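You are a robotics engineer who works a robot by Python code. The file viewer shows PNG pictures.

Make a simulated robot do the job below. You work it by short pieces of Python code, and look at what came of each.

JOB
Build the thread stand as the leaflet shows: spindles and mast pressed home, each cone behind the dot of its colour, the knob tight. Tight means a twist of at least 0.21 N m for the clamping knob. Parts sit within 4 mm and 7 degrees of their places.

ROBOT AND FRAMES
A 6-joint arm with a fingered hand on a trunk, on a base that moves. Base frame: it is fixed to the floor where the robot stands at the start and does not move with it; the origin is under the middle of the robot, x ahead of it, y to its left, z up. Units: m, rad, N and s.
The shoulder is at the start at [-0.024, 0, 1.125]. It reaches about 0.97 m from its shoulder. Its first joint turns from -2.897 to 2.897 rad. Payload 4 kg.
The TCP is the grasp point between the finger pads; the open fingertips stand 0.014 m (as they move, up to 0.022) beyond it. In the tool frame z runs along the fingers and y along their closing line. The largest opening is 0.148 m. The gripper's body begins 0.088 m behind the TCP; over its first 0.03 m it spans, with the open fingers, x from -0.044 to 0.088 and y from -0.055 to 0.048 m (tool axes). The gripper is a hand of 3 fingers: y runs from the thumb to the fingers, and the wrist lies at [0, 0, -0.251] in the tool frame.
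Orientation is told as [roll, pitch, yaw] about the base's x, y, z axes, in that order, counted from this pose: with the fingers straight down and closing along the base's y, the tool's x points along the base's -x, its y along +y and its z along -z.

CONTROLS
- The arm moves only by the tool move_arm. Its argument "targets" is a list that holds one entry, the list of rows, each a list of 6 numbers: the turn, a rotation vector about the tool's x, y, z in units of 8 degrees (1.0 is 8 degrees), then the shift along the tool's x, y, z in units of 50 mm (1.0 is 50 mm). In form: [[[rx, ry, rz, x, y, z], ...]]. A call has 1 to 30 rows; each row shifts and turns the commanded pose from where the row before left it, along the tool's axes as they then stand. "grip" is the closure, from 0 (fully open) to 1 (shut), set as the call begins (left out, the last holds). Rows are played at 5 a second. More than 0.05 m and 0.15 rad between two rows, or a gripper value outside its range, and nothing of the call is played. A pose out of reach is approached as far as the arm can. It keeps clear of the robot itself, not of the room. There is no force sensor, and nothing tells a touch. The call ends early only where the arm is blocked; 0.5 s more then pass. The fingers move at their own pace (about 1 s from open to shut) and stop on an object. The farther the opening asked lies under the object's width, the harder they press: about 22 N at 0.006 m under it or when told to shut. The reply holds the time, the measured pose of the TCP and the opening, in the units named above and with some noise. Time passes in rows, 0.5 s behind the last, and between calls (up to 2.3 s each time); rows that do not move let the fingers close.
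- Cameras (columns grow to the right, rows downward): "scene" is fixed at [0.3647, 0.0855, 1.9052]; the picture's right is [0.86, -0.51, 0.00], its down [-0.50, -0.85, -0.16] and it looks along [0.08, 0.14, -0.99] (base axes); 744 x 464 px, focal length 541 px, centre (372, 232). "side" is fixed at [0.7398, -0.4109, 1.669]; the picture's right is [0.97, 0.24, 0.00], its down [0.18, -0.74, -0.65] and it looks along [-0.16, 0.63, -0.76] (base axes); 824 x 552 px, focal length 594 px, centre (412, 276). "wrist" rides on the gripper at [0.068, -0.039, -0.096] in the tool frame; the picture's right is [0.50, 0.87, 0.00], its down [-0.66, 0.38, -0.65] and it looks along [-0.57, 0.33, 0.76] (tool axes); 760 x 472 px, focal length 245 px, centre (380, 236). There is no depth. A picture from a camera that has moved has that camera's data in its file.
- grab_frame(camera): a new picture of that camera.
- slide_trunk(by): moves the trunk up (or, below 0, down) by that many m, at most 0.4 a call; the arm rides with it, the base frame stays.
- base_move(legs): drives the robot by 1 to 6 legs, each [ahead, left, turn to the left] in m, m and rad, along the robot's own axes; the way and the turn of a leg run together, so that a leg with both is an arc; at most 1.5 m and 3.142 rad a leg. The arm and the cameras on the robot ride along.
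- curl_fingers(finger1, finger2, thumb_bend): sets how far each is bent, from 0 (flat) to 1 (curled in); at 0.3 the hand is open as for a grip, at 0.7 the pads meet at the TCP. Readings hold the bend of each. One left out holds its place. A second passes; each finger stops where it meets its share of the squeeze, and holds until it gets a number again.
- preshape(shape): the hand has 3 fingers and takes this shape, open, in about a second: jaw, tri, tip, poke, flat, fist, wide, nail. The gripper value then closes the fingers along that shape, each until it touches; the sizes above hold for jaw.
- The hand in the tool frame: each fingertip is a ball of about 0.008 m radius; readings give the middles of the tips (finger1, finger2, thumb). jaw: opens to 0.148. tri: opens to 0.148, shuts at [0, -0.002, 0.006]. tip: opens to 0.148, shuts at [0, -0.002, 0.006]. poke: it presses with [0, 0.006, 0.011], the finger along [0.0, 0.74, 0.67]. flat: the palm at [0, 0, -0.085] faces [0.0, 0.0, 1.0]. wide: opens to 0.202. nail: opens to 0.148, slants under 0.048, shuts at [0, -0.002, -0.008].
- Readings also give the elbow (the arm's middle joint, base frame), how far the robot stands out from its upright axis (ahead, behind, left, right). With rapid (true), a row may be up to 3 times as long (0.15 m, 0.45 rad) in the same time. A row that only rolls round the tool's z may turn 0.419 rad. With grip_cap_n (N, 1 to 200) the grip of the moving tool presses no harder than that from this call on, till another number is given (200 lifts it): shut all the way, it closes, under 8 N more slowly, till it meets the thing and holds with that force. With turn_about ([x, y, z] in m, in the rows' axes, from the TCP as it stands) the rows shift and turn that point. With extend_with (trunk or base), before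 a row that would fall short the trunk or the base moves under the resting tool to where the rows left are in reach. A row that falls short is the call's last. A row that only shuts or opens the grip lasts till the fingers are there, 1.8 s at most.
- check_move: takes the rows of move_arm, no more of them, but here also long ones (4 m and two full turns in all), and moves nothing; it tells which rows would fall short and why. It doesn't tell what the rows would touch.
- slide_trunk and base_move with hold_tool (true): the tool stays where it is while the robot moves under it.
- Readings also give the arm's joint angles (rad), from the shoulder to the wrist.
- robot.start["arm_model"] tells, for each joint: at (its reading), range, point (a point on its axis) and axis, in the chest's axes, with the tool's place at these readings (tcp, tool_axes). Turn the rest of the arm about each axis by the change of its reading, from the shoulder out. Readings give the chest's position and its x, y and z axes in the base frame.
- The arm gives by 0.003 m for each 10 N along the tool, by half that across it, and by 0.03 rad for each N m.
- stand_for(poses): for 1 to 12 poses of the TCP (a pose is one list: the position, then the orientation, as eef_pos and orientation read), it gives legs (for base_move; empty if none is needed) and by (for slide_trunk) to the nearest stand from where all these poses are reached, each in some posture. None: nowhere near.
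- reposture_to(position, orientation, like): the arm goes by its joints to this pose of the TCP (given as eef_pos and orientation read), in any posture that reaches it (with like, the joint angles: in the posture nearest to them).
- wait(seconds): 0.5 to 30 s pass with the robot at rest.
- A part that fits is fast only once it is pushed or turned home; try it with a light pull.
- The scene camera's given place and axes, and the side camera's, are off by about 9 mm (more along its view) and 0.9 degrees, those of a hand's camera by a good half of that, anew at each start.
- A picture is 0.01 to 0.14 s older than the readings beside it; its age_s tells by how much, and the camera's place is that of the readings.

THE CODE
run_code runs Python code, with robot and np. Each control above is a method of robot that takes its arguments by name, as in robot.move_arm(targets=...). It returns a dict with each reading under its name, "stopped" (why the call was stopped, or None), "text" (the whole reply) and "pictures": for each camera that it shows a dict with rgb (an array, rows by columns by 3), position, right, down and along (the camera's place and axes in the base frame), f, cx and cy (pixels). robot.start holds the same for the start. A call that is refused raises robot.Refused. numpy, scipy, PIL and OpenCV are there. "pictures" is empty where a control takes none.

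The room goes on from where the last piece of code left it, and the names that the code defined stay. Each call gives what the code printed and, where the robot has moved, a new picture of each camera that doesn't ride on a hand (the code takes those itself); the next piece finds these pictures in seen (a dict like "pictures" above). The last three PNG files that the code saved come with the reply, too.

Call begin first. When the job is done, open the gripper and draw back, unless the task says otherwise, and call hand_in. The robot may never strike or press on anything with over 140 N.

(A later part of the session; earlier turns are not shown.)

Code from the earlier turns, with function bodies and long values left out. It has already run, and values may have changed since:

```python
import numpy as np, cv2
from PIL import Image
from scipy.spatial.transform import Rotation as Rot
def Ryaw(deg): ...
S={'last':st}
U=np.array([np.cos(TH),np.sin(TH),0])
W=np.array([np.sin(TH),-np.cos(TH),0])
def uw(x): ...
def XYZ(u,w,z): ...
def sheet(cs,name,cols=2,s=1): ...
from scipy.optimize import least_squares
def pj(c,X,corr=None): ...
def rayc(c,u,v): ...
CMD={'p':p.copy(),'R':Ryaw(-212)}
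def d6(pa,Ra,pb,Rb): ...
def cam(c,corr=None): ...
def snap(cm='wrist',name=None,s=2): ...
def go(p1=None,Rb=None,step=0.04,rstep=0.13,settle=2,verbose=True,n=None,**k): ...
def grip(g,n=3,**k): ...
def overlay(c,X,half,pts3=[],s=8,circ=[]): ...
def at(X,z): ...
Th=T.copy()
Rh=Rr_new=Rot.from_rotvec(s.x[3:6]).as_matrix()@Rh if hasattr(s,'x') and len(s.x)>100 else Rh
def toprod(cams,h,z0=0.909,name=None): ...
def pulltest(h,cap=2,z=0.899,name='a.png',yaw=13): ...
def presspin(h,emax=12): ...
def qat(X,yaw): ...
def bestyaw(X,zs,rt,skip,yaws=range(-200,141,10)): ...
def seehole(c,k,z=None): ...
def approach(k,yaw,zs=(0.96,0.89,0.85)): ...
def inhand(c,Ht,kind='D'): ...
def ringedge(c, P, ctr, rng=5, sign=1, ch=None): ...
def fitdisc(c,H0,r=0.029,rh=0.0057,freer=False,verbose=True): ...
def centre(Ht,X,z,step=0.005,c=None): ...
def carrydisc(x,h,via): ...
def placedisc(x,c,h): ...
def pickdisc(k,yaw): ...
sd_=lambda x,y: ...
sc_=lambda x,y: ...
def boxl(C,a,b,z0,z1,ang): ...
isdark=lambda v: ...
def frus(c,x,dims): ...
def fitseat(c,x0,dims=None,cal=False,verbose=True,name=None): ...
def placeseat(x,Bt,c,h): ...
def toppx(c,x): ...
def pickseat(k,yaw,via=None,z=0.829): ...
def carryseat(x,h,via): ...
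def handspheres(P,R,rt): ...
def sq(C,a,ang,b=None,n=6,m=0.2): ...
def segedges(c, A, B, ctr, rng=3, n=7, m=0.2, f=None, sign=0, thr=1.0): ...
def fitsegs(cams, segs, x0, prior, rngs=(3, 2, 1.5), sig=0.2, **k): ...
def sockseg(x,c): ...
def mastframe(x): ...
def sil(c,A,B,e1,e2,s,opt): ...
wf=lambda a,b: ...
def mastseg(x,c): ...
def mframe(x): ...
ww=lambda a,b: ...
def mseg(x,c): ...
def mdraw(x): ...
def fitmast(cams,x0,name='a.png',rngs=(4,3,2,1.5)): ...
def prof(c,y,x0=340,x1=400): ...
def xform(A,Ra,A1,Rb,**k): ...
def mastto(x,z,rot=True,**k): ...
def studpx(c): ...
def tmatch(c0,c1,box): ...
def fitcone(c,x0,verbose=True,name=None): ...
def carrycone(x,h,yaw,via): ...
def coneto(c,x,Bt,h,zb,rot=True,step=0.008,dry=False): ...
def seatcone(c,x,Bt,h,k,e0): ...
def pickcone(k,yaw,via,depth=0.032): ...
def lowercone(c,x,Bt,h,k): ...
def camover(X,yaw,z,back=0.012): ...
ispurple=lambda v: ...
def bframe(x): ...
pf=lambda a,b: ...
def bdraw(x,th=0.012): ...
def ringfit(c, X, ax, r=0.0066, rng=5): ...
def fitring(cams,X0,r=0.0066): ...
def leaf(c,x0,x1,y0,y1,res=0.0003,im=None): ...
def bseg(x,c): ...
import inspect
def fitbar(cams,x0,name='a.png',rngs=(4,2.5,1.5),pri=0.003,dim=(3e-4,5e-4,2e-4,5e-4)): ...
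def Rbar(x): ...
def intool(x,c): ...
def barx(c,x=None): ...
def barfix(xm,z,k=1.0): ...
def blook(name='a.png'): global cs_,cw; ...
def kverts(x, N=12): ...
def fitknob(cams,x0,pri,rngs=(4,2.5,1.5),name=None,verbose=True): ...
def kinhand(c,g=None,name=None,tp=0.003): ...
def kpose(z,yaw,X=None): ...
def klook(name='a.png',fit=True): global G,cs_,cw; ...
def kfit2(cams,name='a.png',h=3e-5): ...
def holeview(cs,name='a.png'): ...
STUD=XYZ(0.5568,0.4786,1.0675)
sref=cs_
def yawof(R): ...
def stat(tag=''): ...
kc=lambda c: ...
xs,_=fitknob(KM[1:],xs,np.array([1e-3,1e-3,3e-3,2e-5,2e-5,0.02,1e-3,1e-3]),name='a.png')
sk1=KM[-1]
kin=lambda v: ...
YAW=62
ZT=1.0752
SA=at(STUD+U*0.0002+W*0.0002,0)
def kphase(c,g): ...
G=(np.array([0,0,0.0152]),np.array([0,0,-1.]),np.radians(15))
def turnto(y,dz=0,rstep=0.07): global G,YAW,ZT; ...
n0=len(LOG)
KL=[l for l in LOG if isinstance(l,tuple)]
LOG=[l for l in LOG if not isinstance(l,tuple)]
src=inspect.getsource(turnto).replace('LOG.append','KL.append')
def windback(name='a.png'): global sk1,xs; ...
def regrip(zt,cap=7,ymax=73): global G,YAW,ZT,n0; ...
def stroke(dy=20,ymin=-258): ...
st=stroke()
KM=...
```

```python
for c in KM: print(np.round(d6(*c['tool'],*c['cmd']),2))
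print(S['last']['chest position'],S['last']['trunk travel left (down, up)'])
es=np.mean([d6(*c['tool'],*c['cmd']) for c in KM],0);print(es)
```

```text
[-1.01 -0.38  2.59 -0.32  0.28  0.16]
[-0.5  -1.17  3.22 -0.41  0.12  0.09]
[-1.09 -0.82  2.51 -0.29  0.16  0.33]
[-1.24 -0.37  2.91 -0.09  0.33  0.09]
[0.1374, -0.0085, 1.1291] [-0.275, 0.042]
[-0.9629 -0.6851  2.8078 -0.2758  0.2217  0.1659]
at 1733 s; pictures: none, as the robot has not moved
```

```python
def retrim(KM):
    es=np.mean([d6(*c['tool'],*c['cmd']) for c in KM],0);print('trim',np.round(es,2))
    CMD['p']=CMD['p']+XYZ(*es[:3])/1000;CMD['R']=Rot.from_rotvec(np.radians(es[3]*U+es[4]*W)).as_matrix()@CMD['R']
retrim(KM)
SA=at(XYZ(0.5568,0.4783,0),0)
regrip(1.0735);st=stroke(15)
sheet([kc(l[1]) for l in KL[n0-1:]][-8:],'b.png',cols=4)
if not st: KM=windback()
```

```text
trim [-0.96 -0.69  2.81 -0.28  0.22  0.17]
at [0.5574 0.4786 1.0726] err [ 0.6  0.3 -0.9] [-0.12 -0.04  0.14] open 0.0364
grip 1.0 open 0.0242 bend [0.63, 0.64, 0.63] tips [[17.7, 10.3, 6.3], [-17.3, 9.2, 5.2], [0.2, -18.9, 6.8]]
49.5 z 1.0724 err [ 0.9  0.6 -1.1] yawerr 0.13 j6lag 92.02 phase 16.3 kz 14.0 open 0.0242 base 0.0 bar [0.  0.1]
34.5 z 1.0723 err [ 0.6  1.6 -1.1] yawerr 0.16 j6lag 92.18 phase 17.3 kz 13.8 open 0.0241 base 0.0 bar [-0.1  0.2]
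19.5 z 1.0731 err [ 0.4  0.8 -0.4] yawerr 0.11 j6lag 92.23 phase 17.8 kz 14.2 open 0.0249 base 0.0 bar [-0. -0.]
4.5 z 1.072 err [ 0.9  0.7 -1.4] yawerr 0.44 j6lag 92.39 phase 19.6 kz 14.4 open 0.0248 base 0.0 bar [0. 0.]
-10.5 z 1.072 err [-0.   0.3 -1.4] yawerr 0.24 j6lag 92.32 phase 21.2 kz 14.1 open 0.0244 base 0.0 bar [-0. -0.]
-25.5 z 1.073 err [-0.2  0.3 -0.3] yawerr 0.38 j6lag 92.42 phase 21.7 kz 14.5 open 0.0244 base 0.0 bar [-0.  -0.1]
-40.5 z 1.0725 err [-0.3  0.7 -0.8] yawerr 0.1 j6lag 92.01 phase 20.8 kz 13.6 open 0.0245 base 0.0 bar [ 0.2 -0. ]
-55.5 z 1.0724 err [ 0.2  0.2 -0.8] yawerr 0.45 j6lag 92.23 phase 19.7 kz 13.7 open 0.0239 base 0.0 bar [ 0.2 -0.1]
-70.5 z 1.0723 err [ 0.4  0.1 -0.8] yawerr 0.23 j6lag 92.1 phase 20.0 kz 13.3 open 0.0243 base 0.0 bar [ 0.2 -0.1]
-85.5 z 1.0722 err [ 0.2  0.2 -0.9] yawerr 0.45 j6lag 92.2 phase 21.1 kz 14.1 open 0.0245 base 0.0 bar [ 0.2 -0.1]
-100.5 z 1.0725 err [ 0.1  0.1 -0.6] yawerr 0.33 j6lag 92.48 phase 21.3 kz 14.4 open 0.0245 base 0.0 bar [ 0.2 -0.1]
-115.5 z 1.073 err [-0.   0.4 -0. ] yawerr 0.5 j6lag 92.52 phase 22.0 kz 14.8 open 0.0245 base 0.0 bar [ 0.3 -0.1]
-130.5 z 1.0724 err [ 0.3 -0.1 -0.6] yawerr 0.49 j6lag 92.4 phase 21.6 kz 14.8 open 0.0245 base 0.0 bar [ 0.3 -0.1]
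-145.5 z 1.0734 err [0.2 0.2 0.4] yawerr 0.47 j6lag 92.5 phase 22.6 kz 14.7 open 0.0244 base 0.0 bar [0.3 0. ]
-160.5 z 1.0732 err [ 0.2 -0.2  0.3] yawerr 0.19 j6lag 92.09 phase 24.0 kz 14.6 open 0.0243 base 0.0 bar [0.2 0. ]
-175.5 z 1.0724 err [ 0.2 -0.2 -0.5] yawerr 0.3 j6lag 92.19 phase 23.8 kz 14.3 open 0.0247 base 0.0 bar [0.2 0.1]
-190.5 z 1.0724 err [ 0.4 -0.1 -0.5] yawerr 0.5 j6lag 92.41 phase 23.7 kz 14.8 open 0.024 base 0.0 bar [0.2 0.1]
-205.5 z 1.0724 err [ 1.2  0.  -0.4] yawerr 0.1 j6lag 92.28 phase 24.2 kz 14.8 open 0.0239 base 0.0 bar [0.2 0.1]
-220.5 z 1.0726 err [ 0.7 -0.2 -0.1] yawerr 0.21 j6lag 92.1 phase 23.7 kz 15.1 open 0.0232 base 0.0 bar [0.2 0.1]
-235.5 z 1.0727 err [ 1.1  0.  -0.1] yawerr 0.09 j6lag 92.2 phase 24.9 kz 15.3 open 0.0232 base 0.0 bar [0.2 0.1]
-250.5 z 1.0725 err [ 0.9  0.1 -0.1] yawerr 0.29 j6lag 92.19 phase 25.2 kz 15.2 open 0.023 base 0.0 bar [0.1 0.2]
grip 0.75 open 0.037 bend [0.6, 0.6, 0.6] tips [[22.9, 13.0, 5.5], [-22.6, 14.1, 7.0], [0.4, -25.8, 6.2]]
knob [0.5569 0.4785 1.0578] h,r [15.6  13.74] phase -225.0 tilt [0. 0.] [142, 140, 147, 142, 50] rms 2.02
side px of knob vs last [-0.0622  0.4164]
at 1779 s; pictures: scene, side, b.png, a.png
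```

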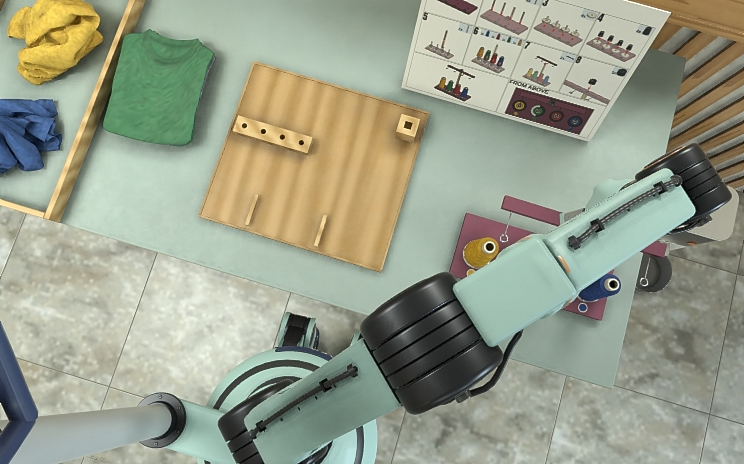

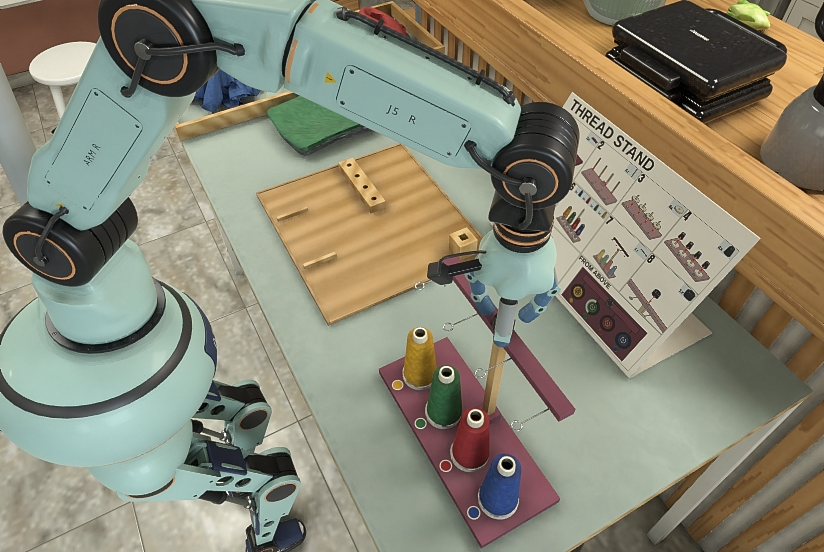

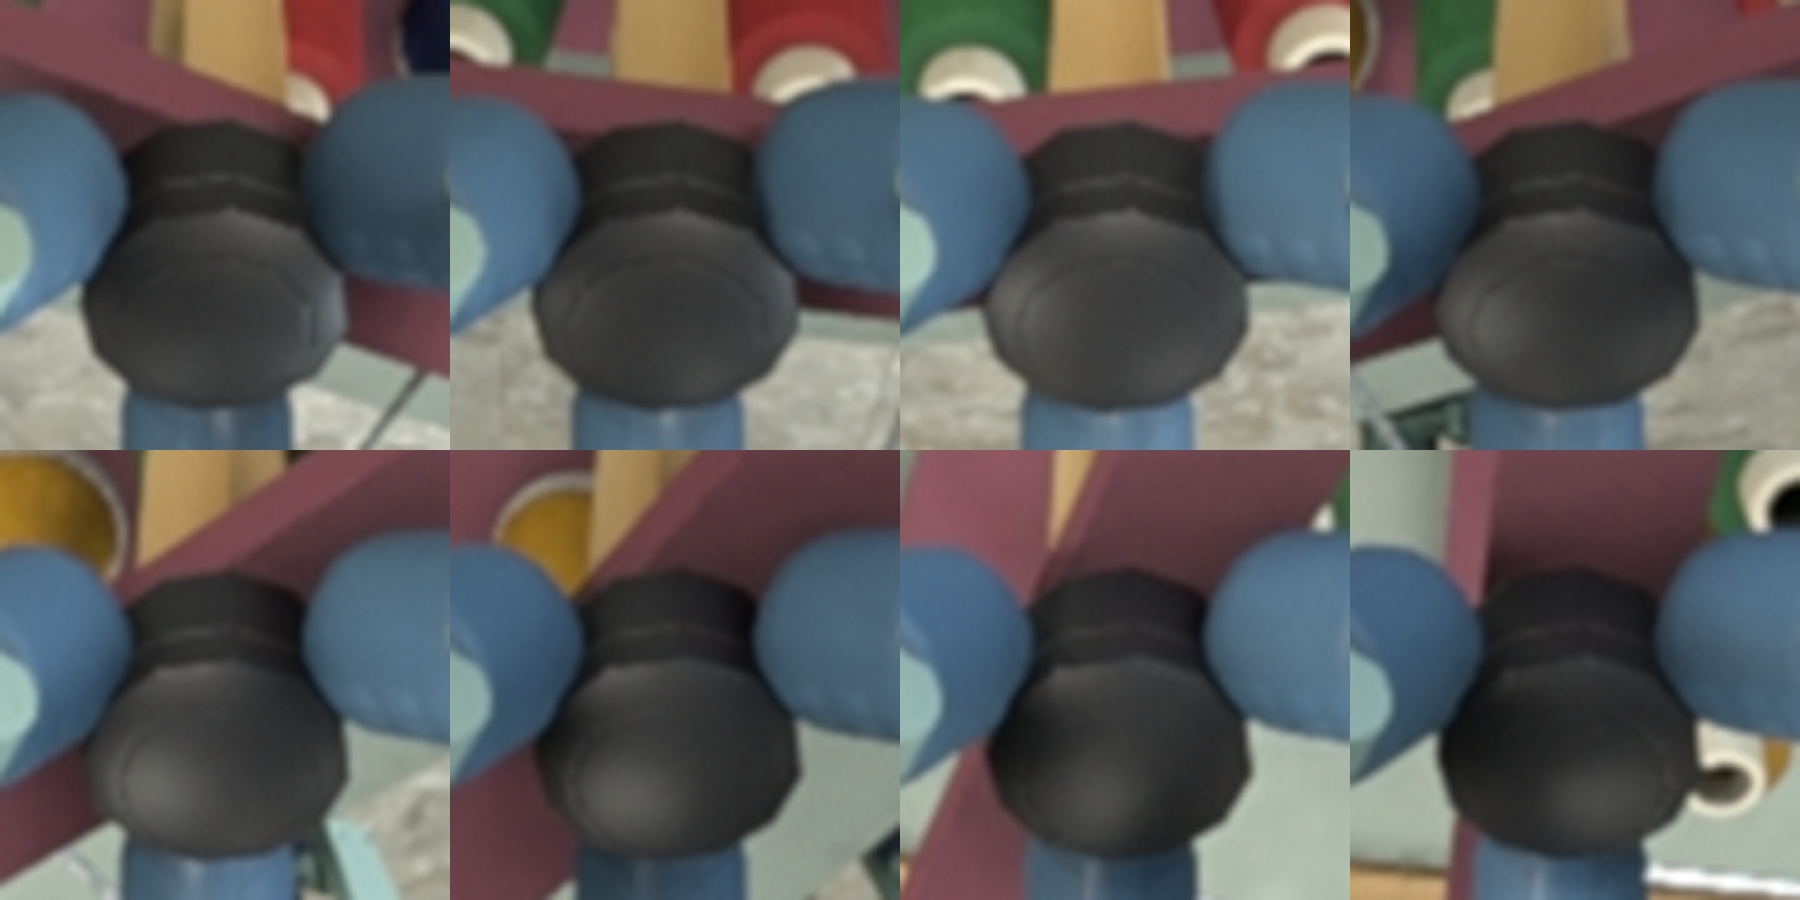

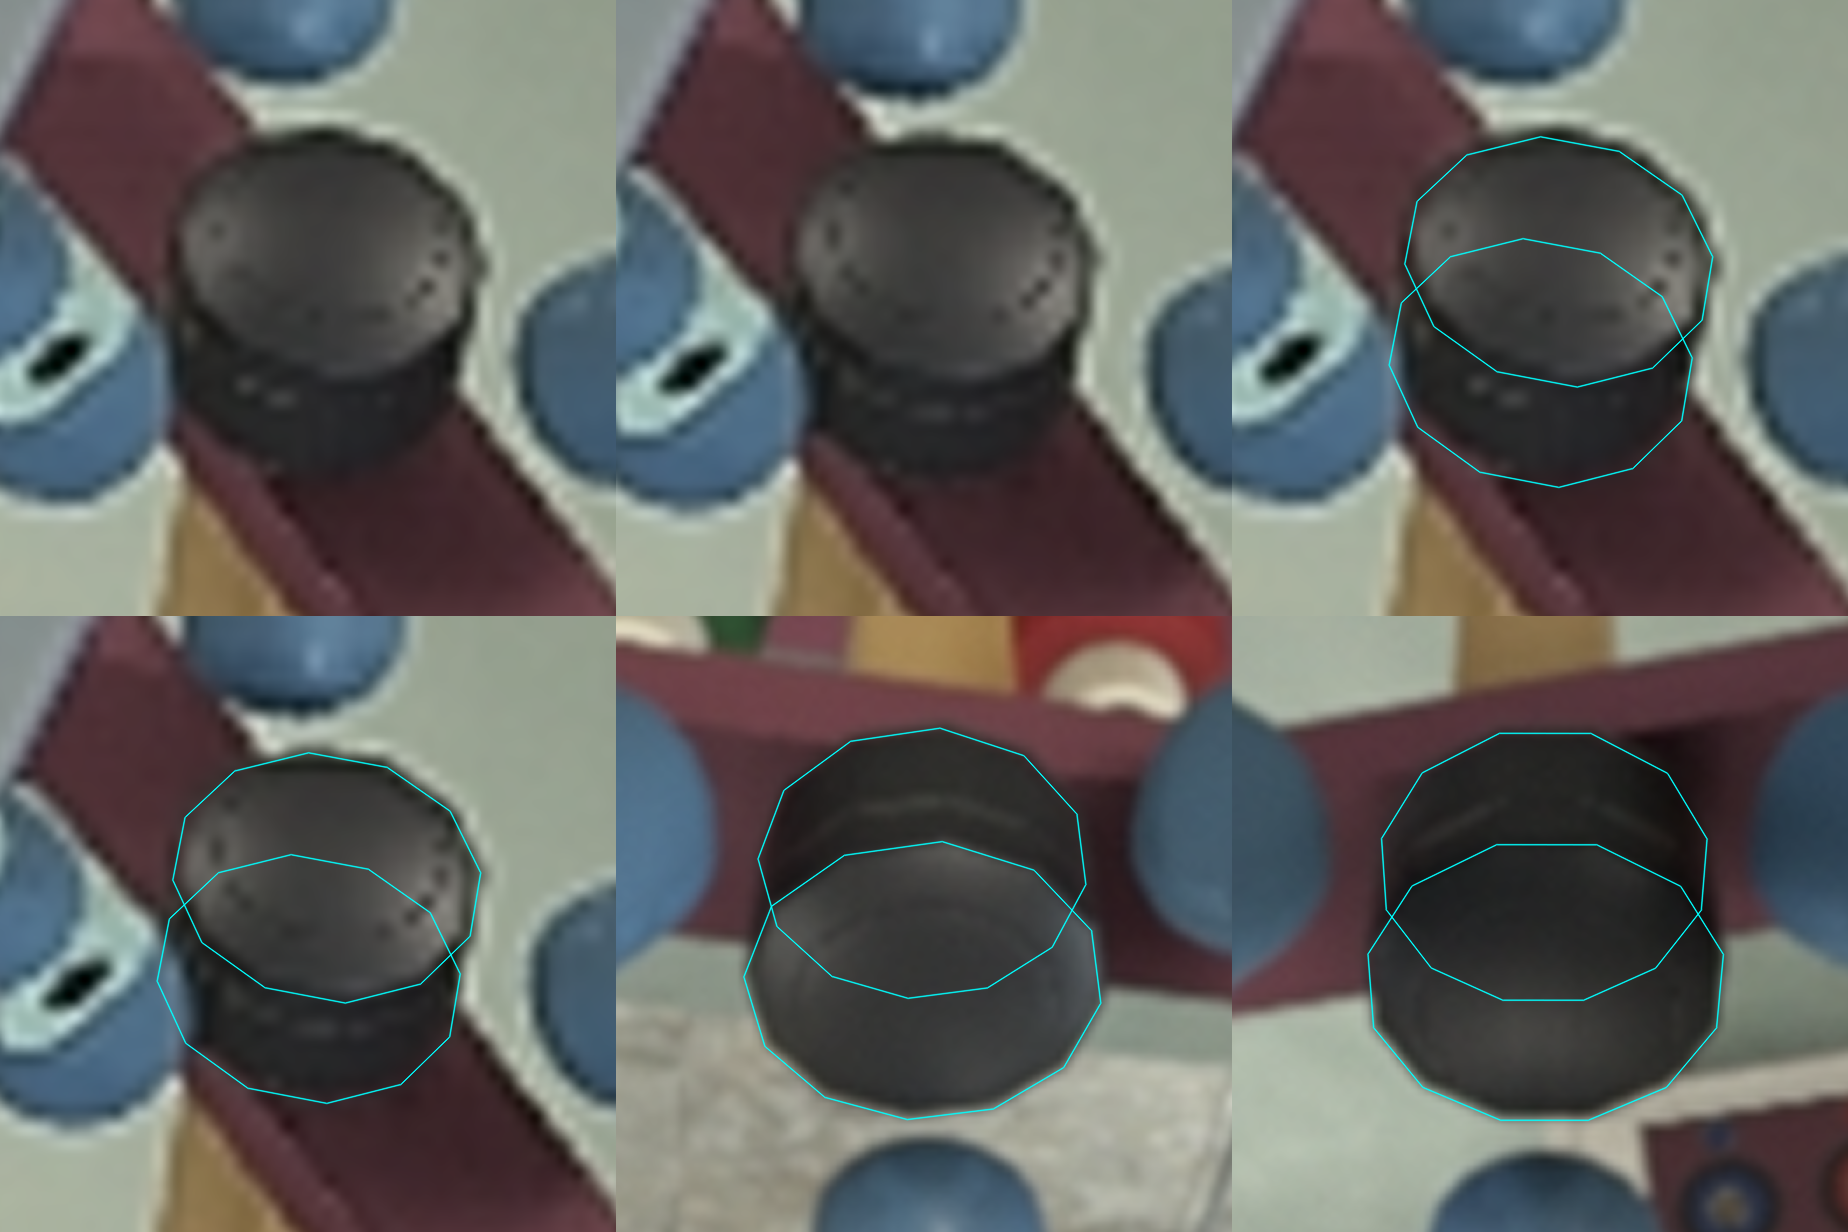

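```python
retrim(KM)
regrip(1.0730,ymax=73);st=stroke(12)
sheet([kc(l[1]) for l in KL[n0-1:]][-8:],'b.png',cols=4)
if not st: KM=windback()
```

```text
trim [ 0.75  0.3   0.69 -0.06 -0.15  0.33]
at [0.5565 0.4776 1.0732] err [-0.3 -0.7  0.2] [ 0.31 -0.09  0.31] open 0.037
grip 1.0 open 0.0239 bend [0.64, 0.64, 0.63] tips [[16.5, 9.4, 5.8], [-17.1, 10.3, 5.9], [-0.5, -19.0, 5.9]]
60.0 z 1.0719 err [-0.6  0.2 -1.1] yawerr 0.31 j6lag 92.41 phase 14.3 kz 14.2 open 0.0239 base 0.0 bar [ 0. -0.]
48.0 z 1.0725 err [-0.4  0.2 -0.4] yawerr 0.53 j6lag 92.6 phase 17.3 kz 14.4 open 0.024 base 0.0 bar [0. 0.]
36.0 z 1.0724 err [-0.3  0.  -0.5] yawerr 0.4 j6lag 92.29 phase 15.6 kz 14.5 open 0.0241 base 0.0 bar [0.1 0.1]
24.0 z 1.0724 err [-0.3  0.6 -0.5] yawerr 0.14 j6lag 92.2 phase 14.7 kz 14.8 open 0.0241 base 0.0 bar [0.2 0.2]
12.0 z 1.0722 err [ 0.1  0.  -0.7] yawerr 0.38 j6lag 92.22 phase 15.0 kz 15.2 open 0.0241 base 0.0 bar [0.2 0.1]
0.0 z 1.0726 err [ 0.3  0.7 -0.2] yawerr 0.31 j6lag 92.48 phase 16.3 kz 15.6 open 0.0241 base 0.0 bar [0.2 0.2]
-12.0 z 1.0723 err [-0.6  0.2 -0.5] yawerr 0.51 j6lag 92.62 phase 16.2 kz 15.2 open 0.0241 base 0.0 bar [0.2 0.2]
-24.0 z 1.0724 err [ 0.1  0.4 -0.3] yawerr 0.56 j6lag 92.53 phase 17.0 kz 14.9 open 0.0239 base 0.0 bar [0.1 0. ]
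-36.0 z 1.072 err [ 0.1  0.1 -0.7] yawerr 0.18 j6lag 92.32 phase 16.3 kz 14.2 open 0.0239 base 0.0 bar [0.1 0. ]
-48.0 z 1.0723 err [ 0.4  1.1 -0.4] yawerr 0.37 j6lag 92.4 phase 15.9 kz 14.1 open 0.0238 base 0.0 bar [0.1 0.1]
-60.0 z 1.072 err [ 0.2  0.1 -0.7] yawerr 0.09 j6lag 92.37 phase 18.1 kz 14.4 open 0.0237 base 0.0 bar [0.1 0.1]
-72.0 z 1.0726 err [ 0.7  0.4 -0. ] yawerr 0.52 j6lag 92.8 phase 16.4 kz 14.5 open 0.0239 base 0.0 bar [0.1 0.1]
-84.0 z 1.0726 err [ 0.  -0.3  0. ] yawerr 0.26 j6lag 92.19 phase 16.3 kz 14.6 open 0.0238 base 0.0 bar [-0.3  0.6]
-96.0 z 1.0719 err [ 0.5  0.5 -0.7] yawerr 0.5 j6lag 92.39 phase 19.9 kz 14.6 open 0.0238 base 0.0 bar [-0.8  0.7]
-108.0 z 1.072 err [ 0.2  0.3 -0.5] yawerr 0.44 j6lag 92.42 phase 19.2 kz 14.8 open 0.0238 base 0.0 bar [-1.1  0.9]
-120.0 z 1.0719 err [-0.2  0.9 -0.6] yawerr 0.3 j6lag 92.1 phase 18.4 kz 15.3 open 0.0235 base 0.0 bar [-1.5  1. ]
-132.0 z 1.0721 err [ 0.6  0.6 -0.4] yawerr 0.34 j6lag 92.52 phase 21.7 kz 15.0 open 0.0234 base 0.0 bar [-1.7  1. ]
-144.0 z 1.0716 err [-0.2  0.5 -0.8] yawerr 0.51 j6lag 92.72 phase 22.5 kz 15.0 open 0.023 base 0.0 bar [-2.   1.3]
-156.0 z 1.0721 err [ 0.6 -0.  -0.3] yawerr 0.38 j6lag 92.57 phase 25.7 kz 15.1 open 0.0232 base 0.0 bar [-2.1  1.5]
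-168.0 z 1.0723 err [ 0.8  0.  -0.1] yawerr 0.56 j6lag 92.71 phase 27.7 kz 15.1 open 0.0231 base 0.0 bar [-2.6  1.2]
-180.0 z 1.0722 err [ 0.2  0.1 -0.1] yawerr 0.74 j6lag 93.03 phase 30.8 kz 15.1 open 0.0231 base 0.0 bar [-2.8  1.7]
-192.0 z 1.0726 err [0.3 0.2 0.3] yawerr 0.54 j6lag 92.71 phase 36.4 kz 15.4 open 0.0232 base 0.0 bar [-2.8  1.5]
STOP
at 1808 s; pictures: scene, side, b.png
```

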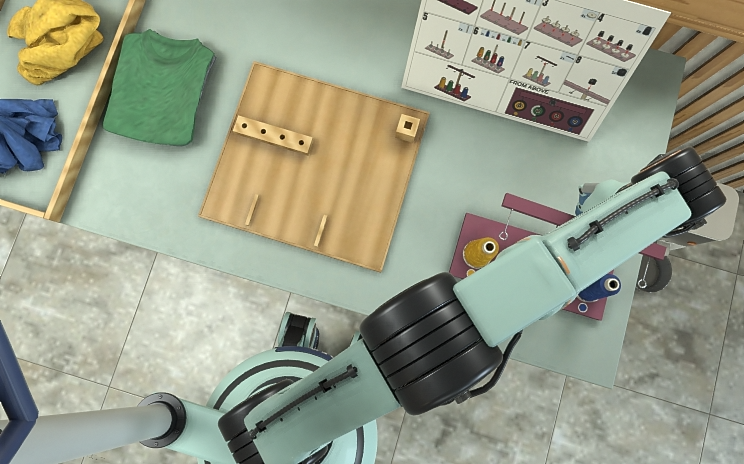

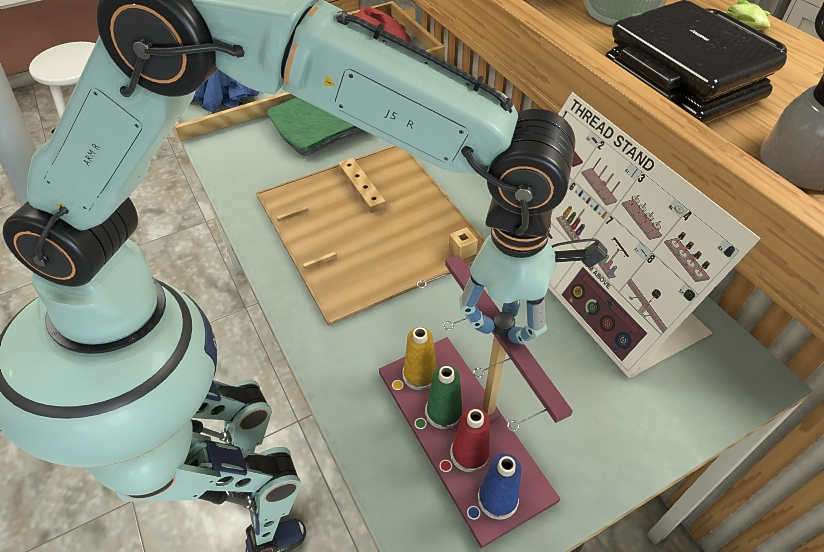

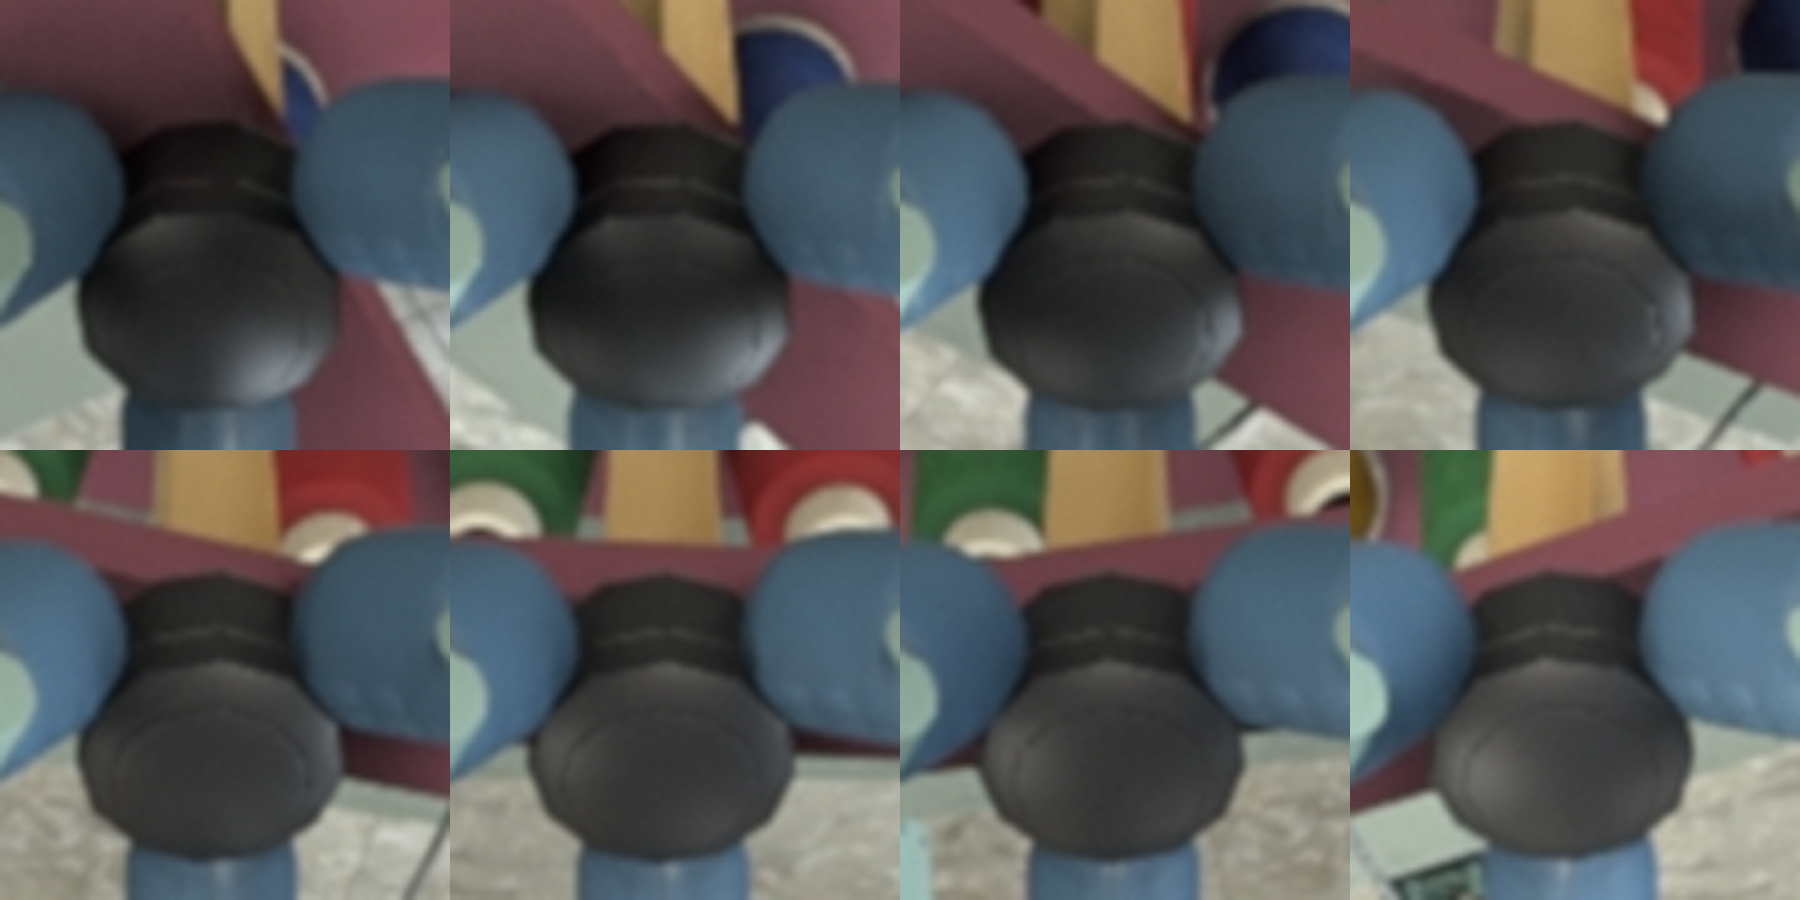

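```python
def spring(c0,c1,name=None):
    g0,g1=[cv2.cvtColor(c['rgb'],cv2.COLOR_RGB2GRAY) for c in(c0,c1)];g1=np.clip(g1*(g0.mean()/g1.mean()),0,255).astype(np.uint8)
    m=np.full(g0.shape,255,np.uint8)
    cv2.fillPoly(m,[np.array([[120,472],[170,230],[270,160],[490,160],[580,230],[630,472]])],0)
    P=cv2.goodFeaturesToTrack(g0,600,0.005,7,mask=m)
    Q,st_,_=cv2.calcOpticalFlowPyrLK(g0,g1,P,None,winSize=(17,17),maxLevel=2,criteria=(3,50,0.001));P,Q=P[st_[:,0]>0,0],Q[st_[:,0]>0,0]
    p,R,f,_=cam(c0);o,d=zip(*[rayc(c0,*q) for q in P]);o=o[0];d=np.array(d);d/=np.linalg.norm(d,axis=1,keepdims=True)
    t=np.where(d[:,2]<-0.05,(0.805-o[2])/np.minimum(d[:,2],-0.05),9);X=uw_(o+d*t[:,None])
    ontab=(X[:,0]>0.33)&(X[:,0]<1.0)&(X[:,1]<0.72)&(X[:,1]>-0.8);t=np.where(ontab,t,1.3)
    tb=np.where(d[:,2]<-0.05,(1.052-o[2])/np.minimum(d[:,2],-0.05),9);Xb=uw_(o+d*tb[:,None]);keep=~((Xb[:,0]>0.485)&(Xb[:,0]<0.58)&(abs(Xb[:,1]-0.478)<0.15))
    X=(o+d*t[:,None])[keep];Q=Q[keep];P=P[keep];pt,Rt0=c0['tool']
    def res(x):
        Rr=Rot.from_rotvec(x[:3]).as_matrix()@Rt0;cc={'pose':(pt+x[3:]+Rr@Th,Rr@Rh),'f':c0['f'],'cx':c0['cx'],'cy':c0['cy']}
        return np.r_[(pj(cc,X)-Q).ravel()/0.05,x[3:]/0.001]
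    s=least_squares(res,np.zeros(6),x_scale=0.001,loss='soft_l1');s=least_squares(res,s.x,x_scale=0.001,loss='cauchy')
    return np.degrees(uw(s.x[:3])),uw(s.x[3:])*1000,len(X),np.median(np.abs(s.fun))*0.05
uw_=lambda X:np.c_[X@U,X@W,X[:,2]]
def letgo():
    c0=snap();j0=S['last']['joint angles'][6];grip(0.75,n=6);c1=snap();r=spring(c0,c1)
    print('spring deg',np.round(r[0],3),'mm',np.round(r[1],2),r[2],round(r[3],3),'-> twist',round(-np.radians(r[0][2])/0.03,3),'N m; j6',round(np.degrees(S['last']['joint angles'][6]-j0),2),'fused',np.round(d6(*c1['tool'],*c0['tool']),2));return c0,c1
c0,c1=letgo()
s_=snap('side');print(tmatch(sref,s_,(552,400,582,425)))
Image.fromarray(cv2.resize(c1['rgb'],None,fx=2,fy=2,interpolation=cv2.INTER_CUBIC)).save('a.png')
```

```text
grip 0.75 open 0.0377 bend [0.6, 0.6, 0.6] tips [[22.5, 12.7, 5.7], [-22.9, 12.3, 5.5], [0.0, -25.7, 6.2]]
spring deg [ 0.022 -0.009 -0.296] mm [ 0.06 -0.34 -0.13] 464 0.05 -> twist 0.172 N m; j6 0.29 fused [-0.23 -0.45 -0.38  0.04 -0.04 -0.34]
[-2.0789  1.3402]
at 1811 s; pictures: scene, side, a.png
```

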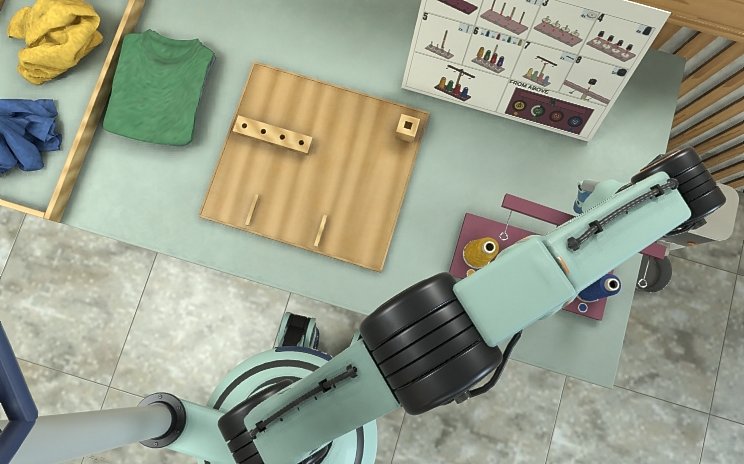

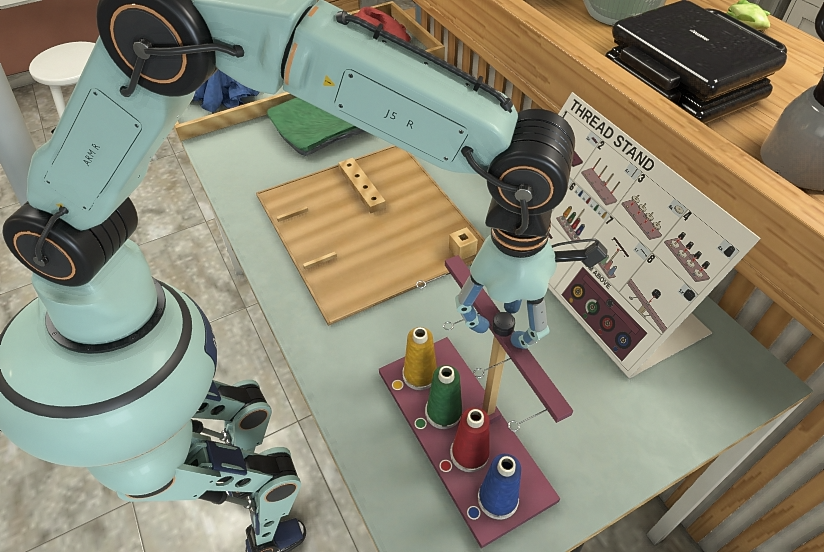

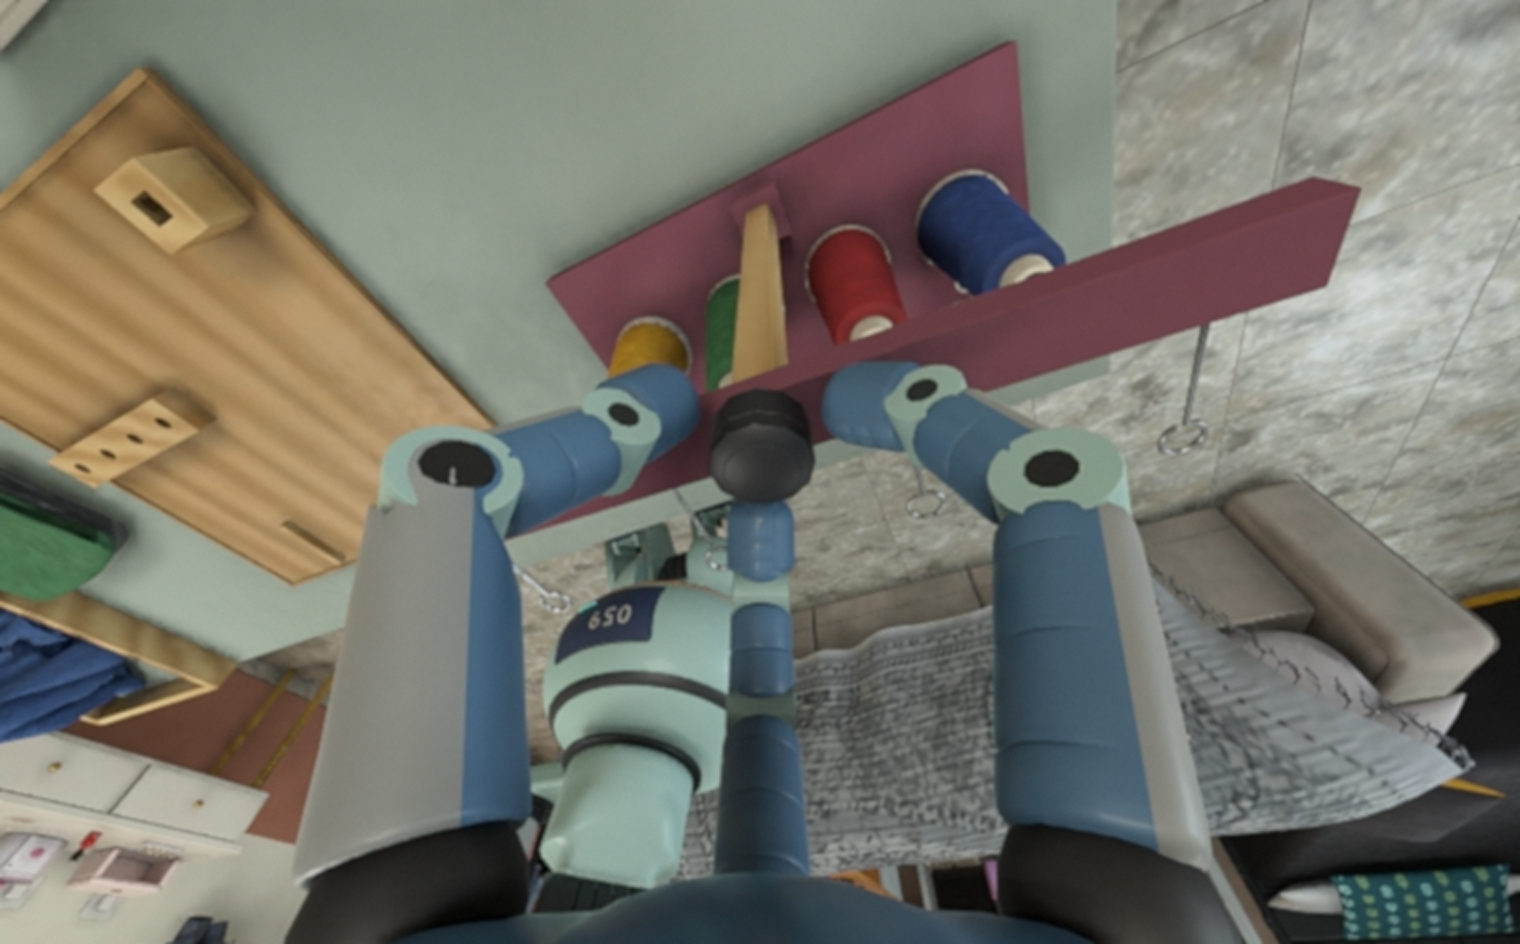

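```python
def kph(cs):
    global xs
    xs,_=fitknob(cs,[0.5569,0.4784,1.0571,0.0156,0.0138,xs[5],0,0],np.array([1e-3,1e-3,5e-4,1e-5,1e-5,0.02,1e-5,1e-5]))
xs[5]=np.radians(YAW+np.degrees(G[2]))/10;kph([c1])
print(np.round(d6(*c1['tool'],*c1['cmd']),2))
def regrip2(cap,ymax=-135,zt=1.0728):
    global YAW,ZT,G,n0
    fl=np.degrees(xs[5]*10)+15;YAW=round(fl+30*np.floor((ymax-fl)/30),1);ZT=zt
    go(at(SA,ZT+0.001),Ryaw(YAW),rstep=0.1,verbose=False);go(at(SA,ZT),step=0.004);kph([snap()]);grip(1.0,n=8,grip_cap_n=cap)
    G=(np.array([0,0,0.015]),np.array([0,0,-1.]),xs[5]*10-np.radians(YAW));G=(G[0],G[1],G[2]%np.radians(30));turnto(YAW);n0=len(KL)
regrip2(13)
for i in range(6):
    ph=G[2];c,e,b=turnto(round(YAW-6,1))
    if e[5]>1.1 or np.abs(b[:4]).max()>1 or np.abs(b[4:]).max()>6: print('STOP');break
c0,c1=letgo();xs[5]=np.radians(YAW+np.degrees(G[2]))/10;kph([c1]);print(tmatch(sref,snap('side'),(552,400,582,425)))
sheet([kc(l[1]) for l in KL[n0-1:]][-7:]+[kc(c1)],'b.png',cols=4)
```

```text
knob [0.5563 0.4781 1.0567] h,r [15.6  13.79] phase -154.7 tilt [-0.  0.] [117] rms 1.21
[ 0.11 -0.27 -0.07  0.09  0.31  0.2 ]
at [0.5563 0.4778 1.0723] err [-0.5 -0.5 -0.5] [0.22 0.23 0.22] open 0.0377
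knob [0.5563 0.4785 1.0566] h,r [15.6 13.8] phase -153.2 tilt [-0. -0.] [120] rms 1.18
grip 1.0 open 0.0239 bend [0.64, 0.64, 0.63] tips [[16.7, 9.8, 4.8], [-15.5, 9.0, 6.1], [-0.2, -18.8, 4.7]]
-139.7 z 1.0718 err [-0.3 -0.3 -1. ] yawerr 0.21 j6lag 92.49 phase 14.5 kz 14.8 open 0.0239 base 0.0 bar [-2.1  1.1]
-145.7 z 1.0722 err [-0.4 -0.7 -0.6] yawerr 0.27 j6lag 92.59 phase 20.9 kz 14.8 open 0.0238 base 0.0 bar [-2.1  1.1]
-151.7 z 1.0719 err [-0.8 -0.7 -0.9] yawerr 0.62 j6lag 92.63 phase 26.1 kz 14.8 open 0.0238 base 0.0 bar [-2.4  1.4]
-157.7 z 1.0722 err [-0.8 -0.1 -0.6] yawerr 0.69 j6lag 92.73 phase 27.9 kz 14.8 open 0.024 base 0.0 bar [-2.6  1.5]
-163.7 z 1.0715 err [-0.1 -0.3 -1.3] yawerr 0.99 j6lag 92.88 phase 27.1 kz 14.9 open 0.0251 base 0.0 bar [-2.9  1.8]
-169.7 z 1.0723 err [-0.3  0.1 -0.5] yawerr 0.87 j6lag 92.98 phase 27.6 kz 14.8 open 0.0251 base 0.0 bar [-3.   1.7]
-175.7 z 1.0723 err [-0.4 -0.  -0.5] yawerr 0.88 j6lag 92.91 phase 28.7 kz 14.8 open 0.0254 base 0.0 bar [-3.   1.9]
grip 0.75 open 0.0368 bend [0.61, 0.6, 0.6] tips [[22.0, 13.0, 5.9], [-22.4, 12.9, 5.9], [0.3, -26.0, 6.1]]
spring deg [-0.01   0.1   -0.552] mm [ 0.06 -0.13  0.54] 527 0.098 -> twist 0.321 N m; j6 0.52 fused [ 0.24  0.41  0.41 -0.05  0.08 -0.52]
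knob [0.5566 0.4787 1.0568] h,r [15.6  13.79] phase -144.4 tilt [ 0. -0.] [131] rms 1.4
[-2.3621  1.7205]
at 1827 s; pictures: scene, side, b.png
```

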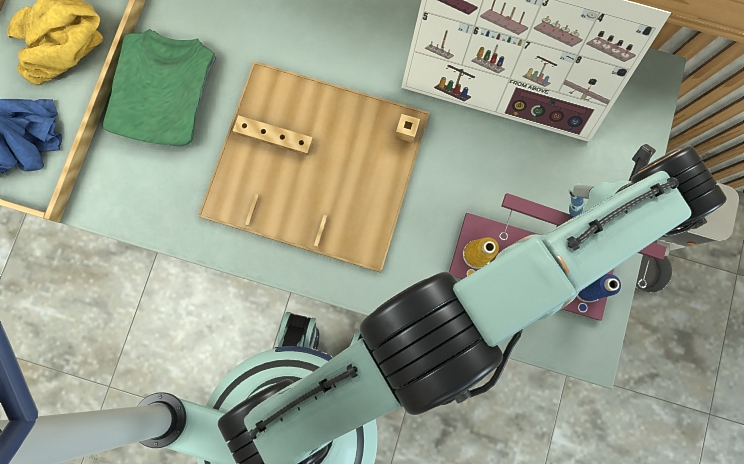

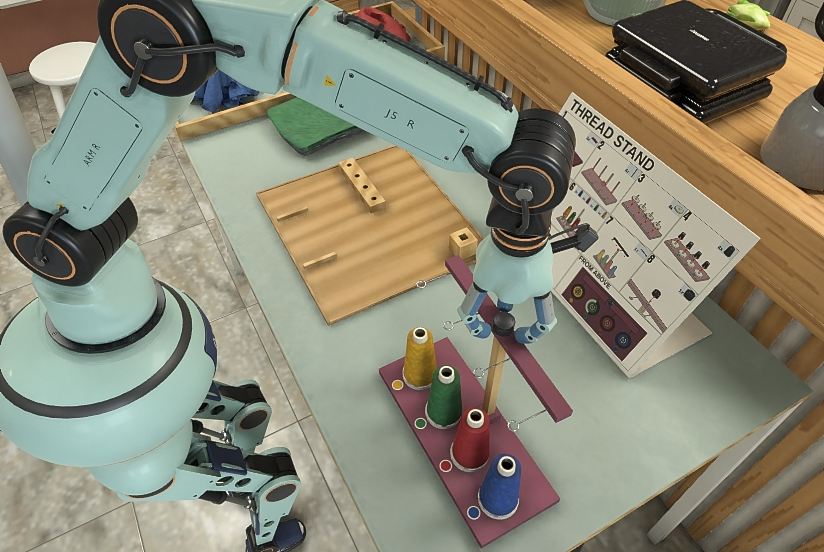

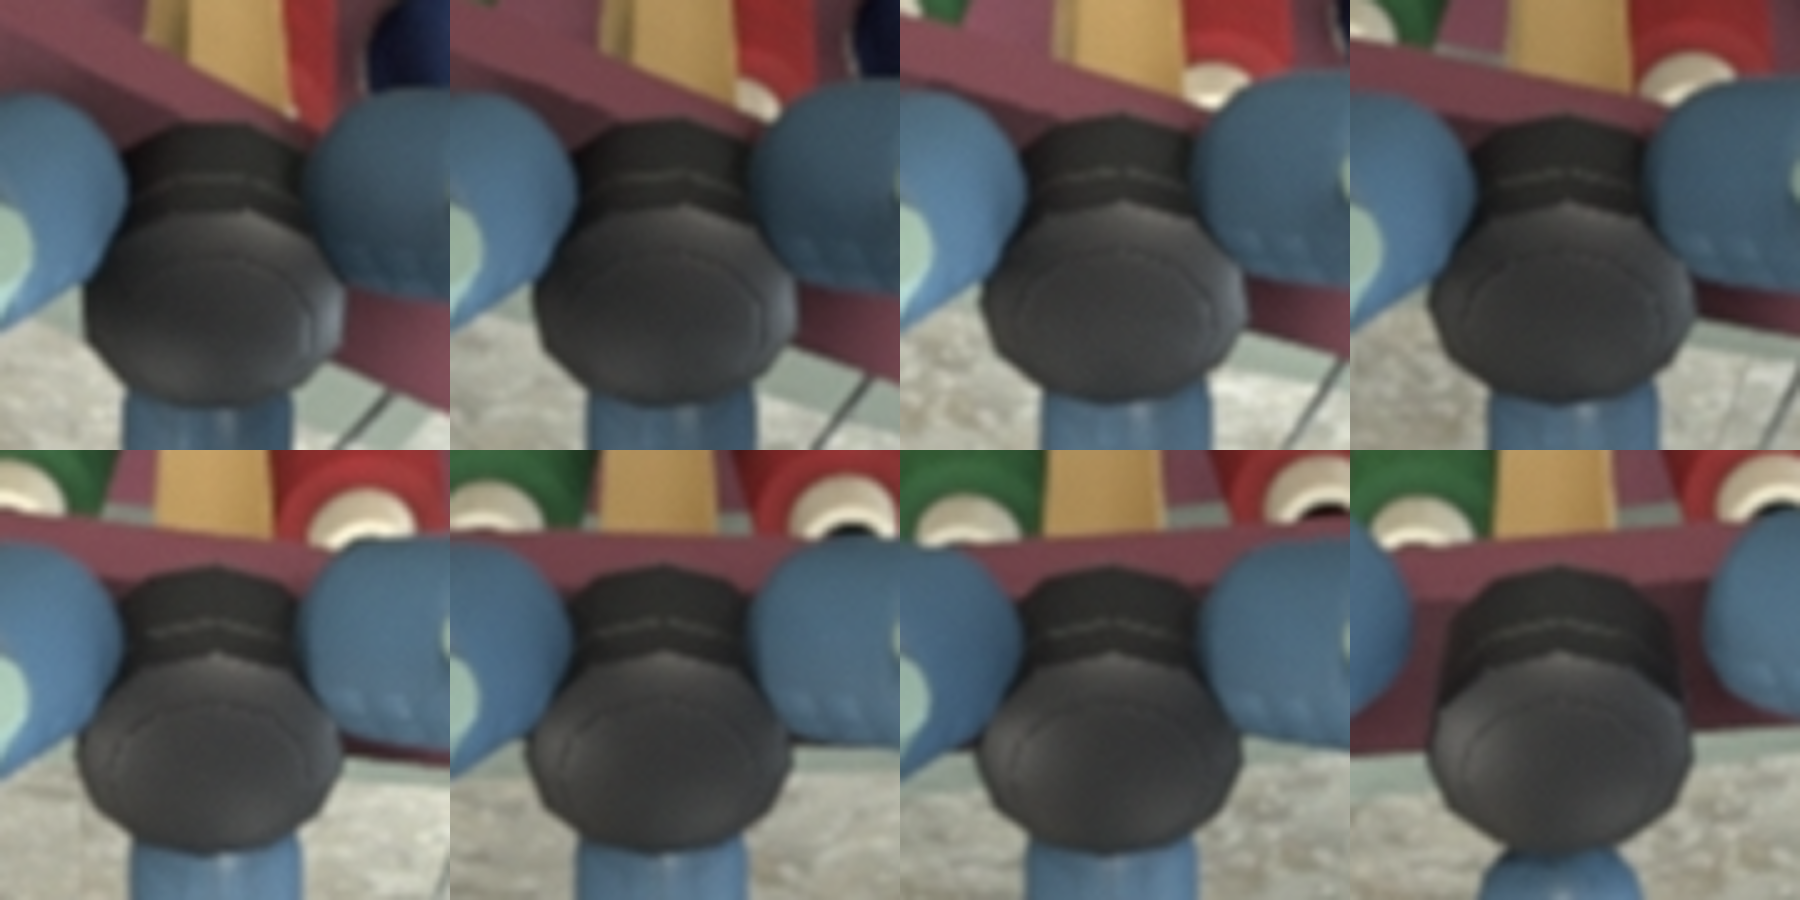

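```python
regrip2(16,ymax=-128,zt=1.0743)
k0=YAW+np.degrees(G[2])
for i in range(8):
    c,e,b=turnto(round(YAW-4,1));adv=k0-(YAW+np.degrees(G[2]));print('   knob advanced',round(adv,1))
    if e[5]>1.2 or np.abs(b[:4]).max()>1 or np.abs(b[4:]).max()>6 or adv>14: print('STOP');break
c0,c1=letgo();xs[5]=np.radians(YAW+np.degrees(G[2]))/10;kph([c1]);print(tmatch(sref,snap('side'),(552,400,582,425)))
sheet([kc(l[1]) for l in KL[n0-1:]][-7:]+[kc(c1)],'b.png',cols=4)
```

```text
at [0.557  0.4783 1.0751] err [0.2 0.  0.8] [-0.07  0.11 -0.05] open 0.0368
knob [0.5569 0.4785 1.0571] h,r [15.6 13.8] phase -144.8 tilt [-0. -0.] [115] rms 0.95
grip 1.0 open 0.0239 bend [0.64, 0.64, 0.64] tips [[16.7, 9.2, 6.3], [-16.3, 10.2, 4.9], [0.3, -19.7, 5.7]]
-129.4 z 1.0746 err [ 0.1 -0.5  0.3] yawerr -0.07 j6lag 91.93 phase 15.0 kz 17.1 open 0.0239 base 0.0 bar [-2.4  1.8]
-133.4 z 1.0741 err [-0.1 -0.1 -0.2] yawerr 0.49 j6lag 92.49 phase 18.4 kz 17.1 open 0.0241 base 0.0 bar [-2.3  1.8]
   knob advanced 0.5
-137.4 z 1.074 err [-0.2 -1.  -0.3] yawerr 0.52 j6lag 92.42 phase 22.0 kz 17.1 open 0.0239 base 0.0 bar [-2.5  1.8]
   knob advanced 1.0
-141.4 z 1.0745 err [-0.2 -1.1  0.2] yawerr 0.76 j6lag 92.7 phase 23.5 kz 17.1 open 0.0239 base 0.0 bar [-2.7  1.7]
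   knob advanced 3.4
-145.4 z 1.0744 err [-0.7 -0.7  0.1] yawerr 0.87 j6lag 92.8 phase 27.7 kz 16.9 open 0.0239 base 0.0 bar [-3.   1.9]
   knob advanced 3.3
-149.4 z 1.0739 err [-0.2 -0.8 -0.4] yawerr 0.59 j6lag 92.68 phase 31.2 kz 16.9 open 0.0239 base 0.0 bar [-3.1  2.2]
   knob advanced 3.8
-153.4 z 1.0743 err [ 0.5 -0.8 -0. ] yawerr 0.83 j6lag 92.78 phase 34.1 kz 16.8 open 0.0239 base 0.0 bar [-3.4  2.3]
   knob advanced 4.9
-157.4 z 1.0739 err [ 0.8 -0.2 -0.4] yawerr 0.82 j6lag 92.83 phase 33.2 kz 16.7 open 0.0238 base 0.0 bar [-3.6  2.1]
   knob advanced 9.8
-161.4 z 1.0739 err [ 0.7  0.1 -0.4] yawerr 0.87 j6lag 92.82 phase 33.9 kz 17.0 open 0.0238 base 0.0 bar [-3.6  2.1]
   knob advanced 13.1
grip 0.75 open 0.038 bend [0.6, 0.6, 0.6] tips [[22.6, 12.8, 6.4], [-23.1, 13.4, 6.4], [0.0, -25.4, 6.0]]
spring deg [-0.008  0.034 -0.653] mm [-0.24  0.06  0.28] 542 0.098 -> twist 0.38 N m; j6 0.74 fused [-0.14  0.26  0.79 -0.05  0.03 -0.68]
knob [0.5568 0.4788 1.0572] h,r [15.6 13.8] phase -125.7 tilt [-0. -0.] [135] rms 1.26
[-2.6763  1.6423]
at 1842 s; pictures: scene, side, b.png
```

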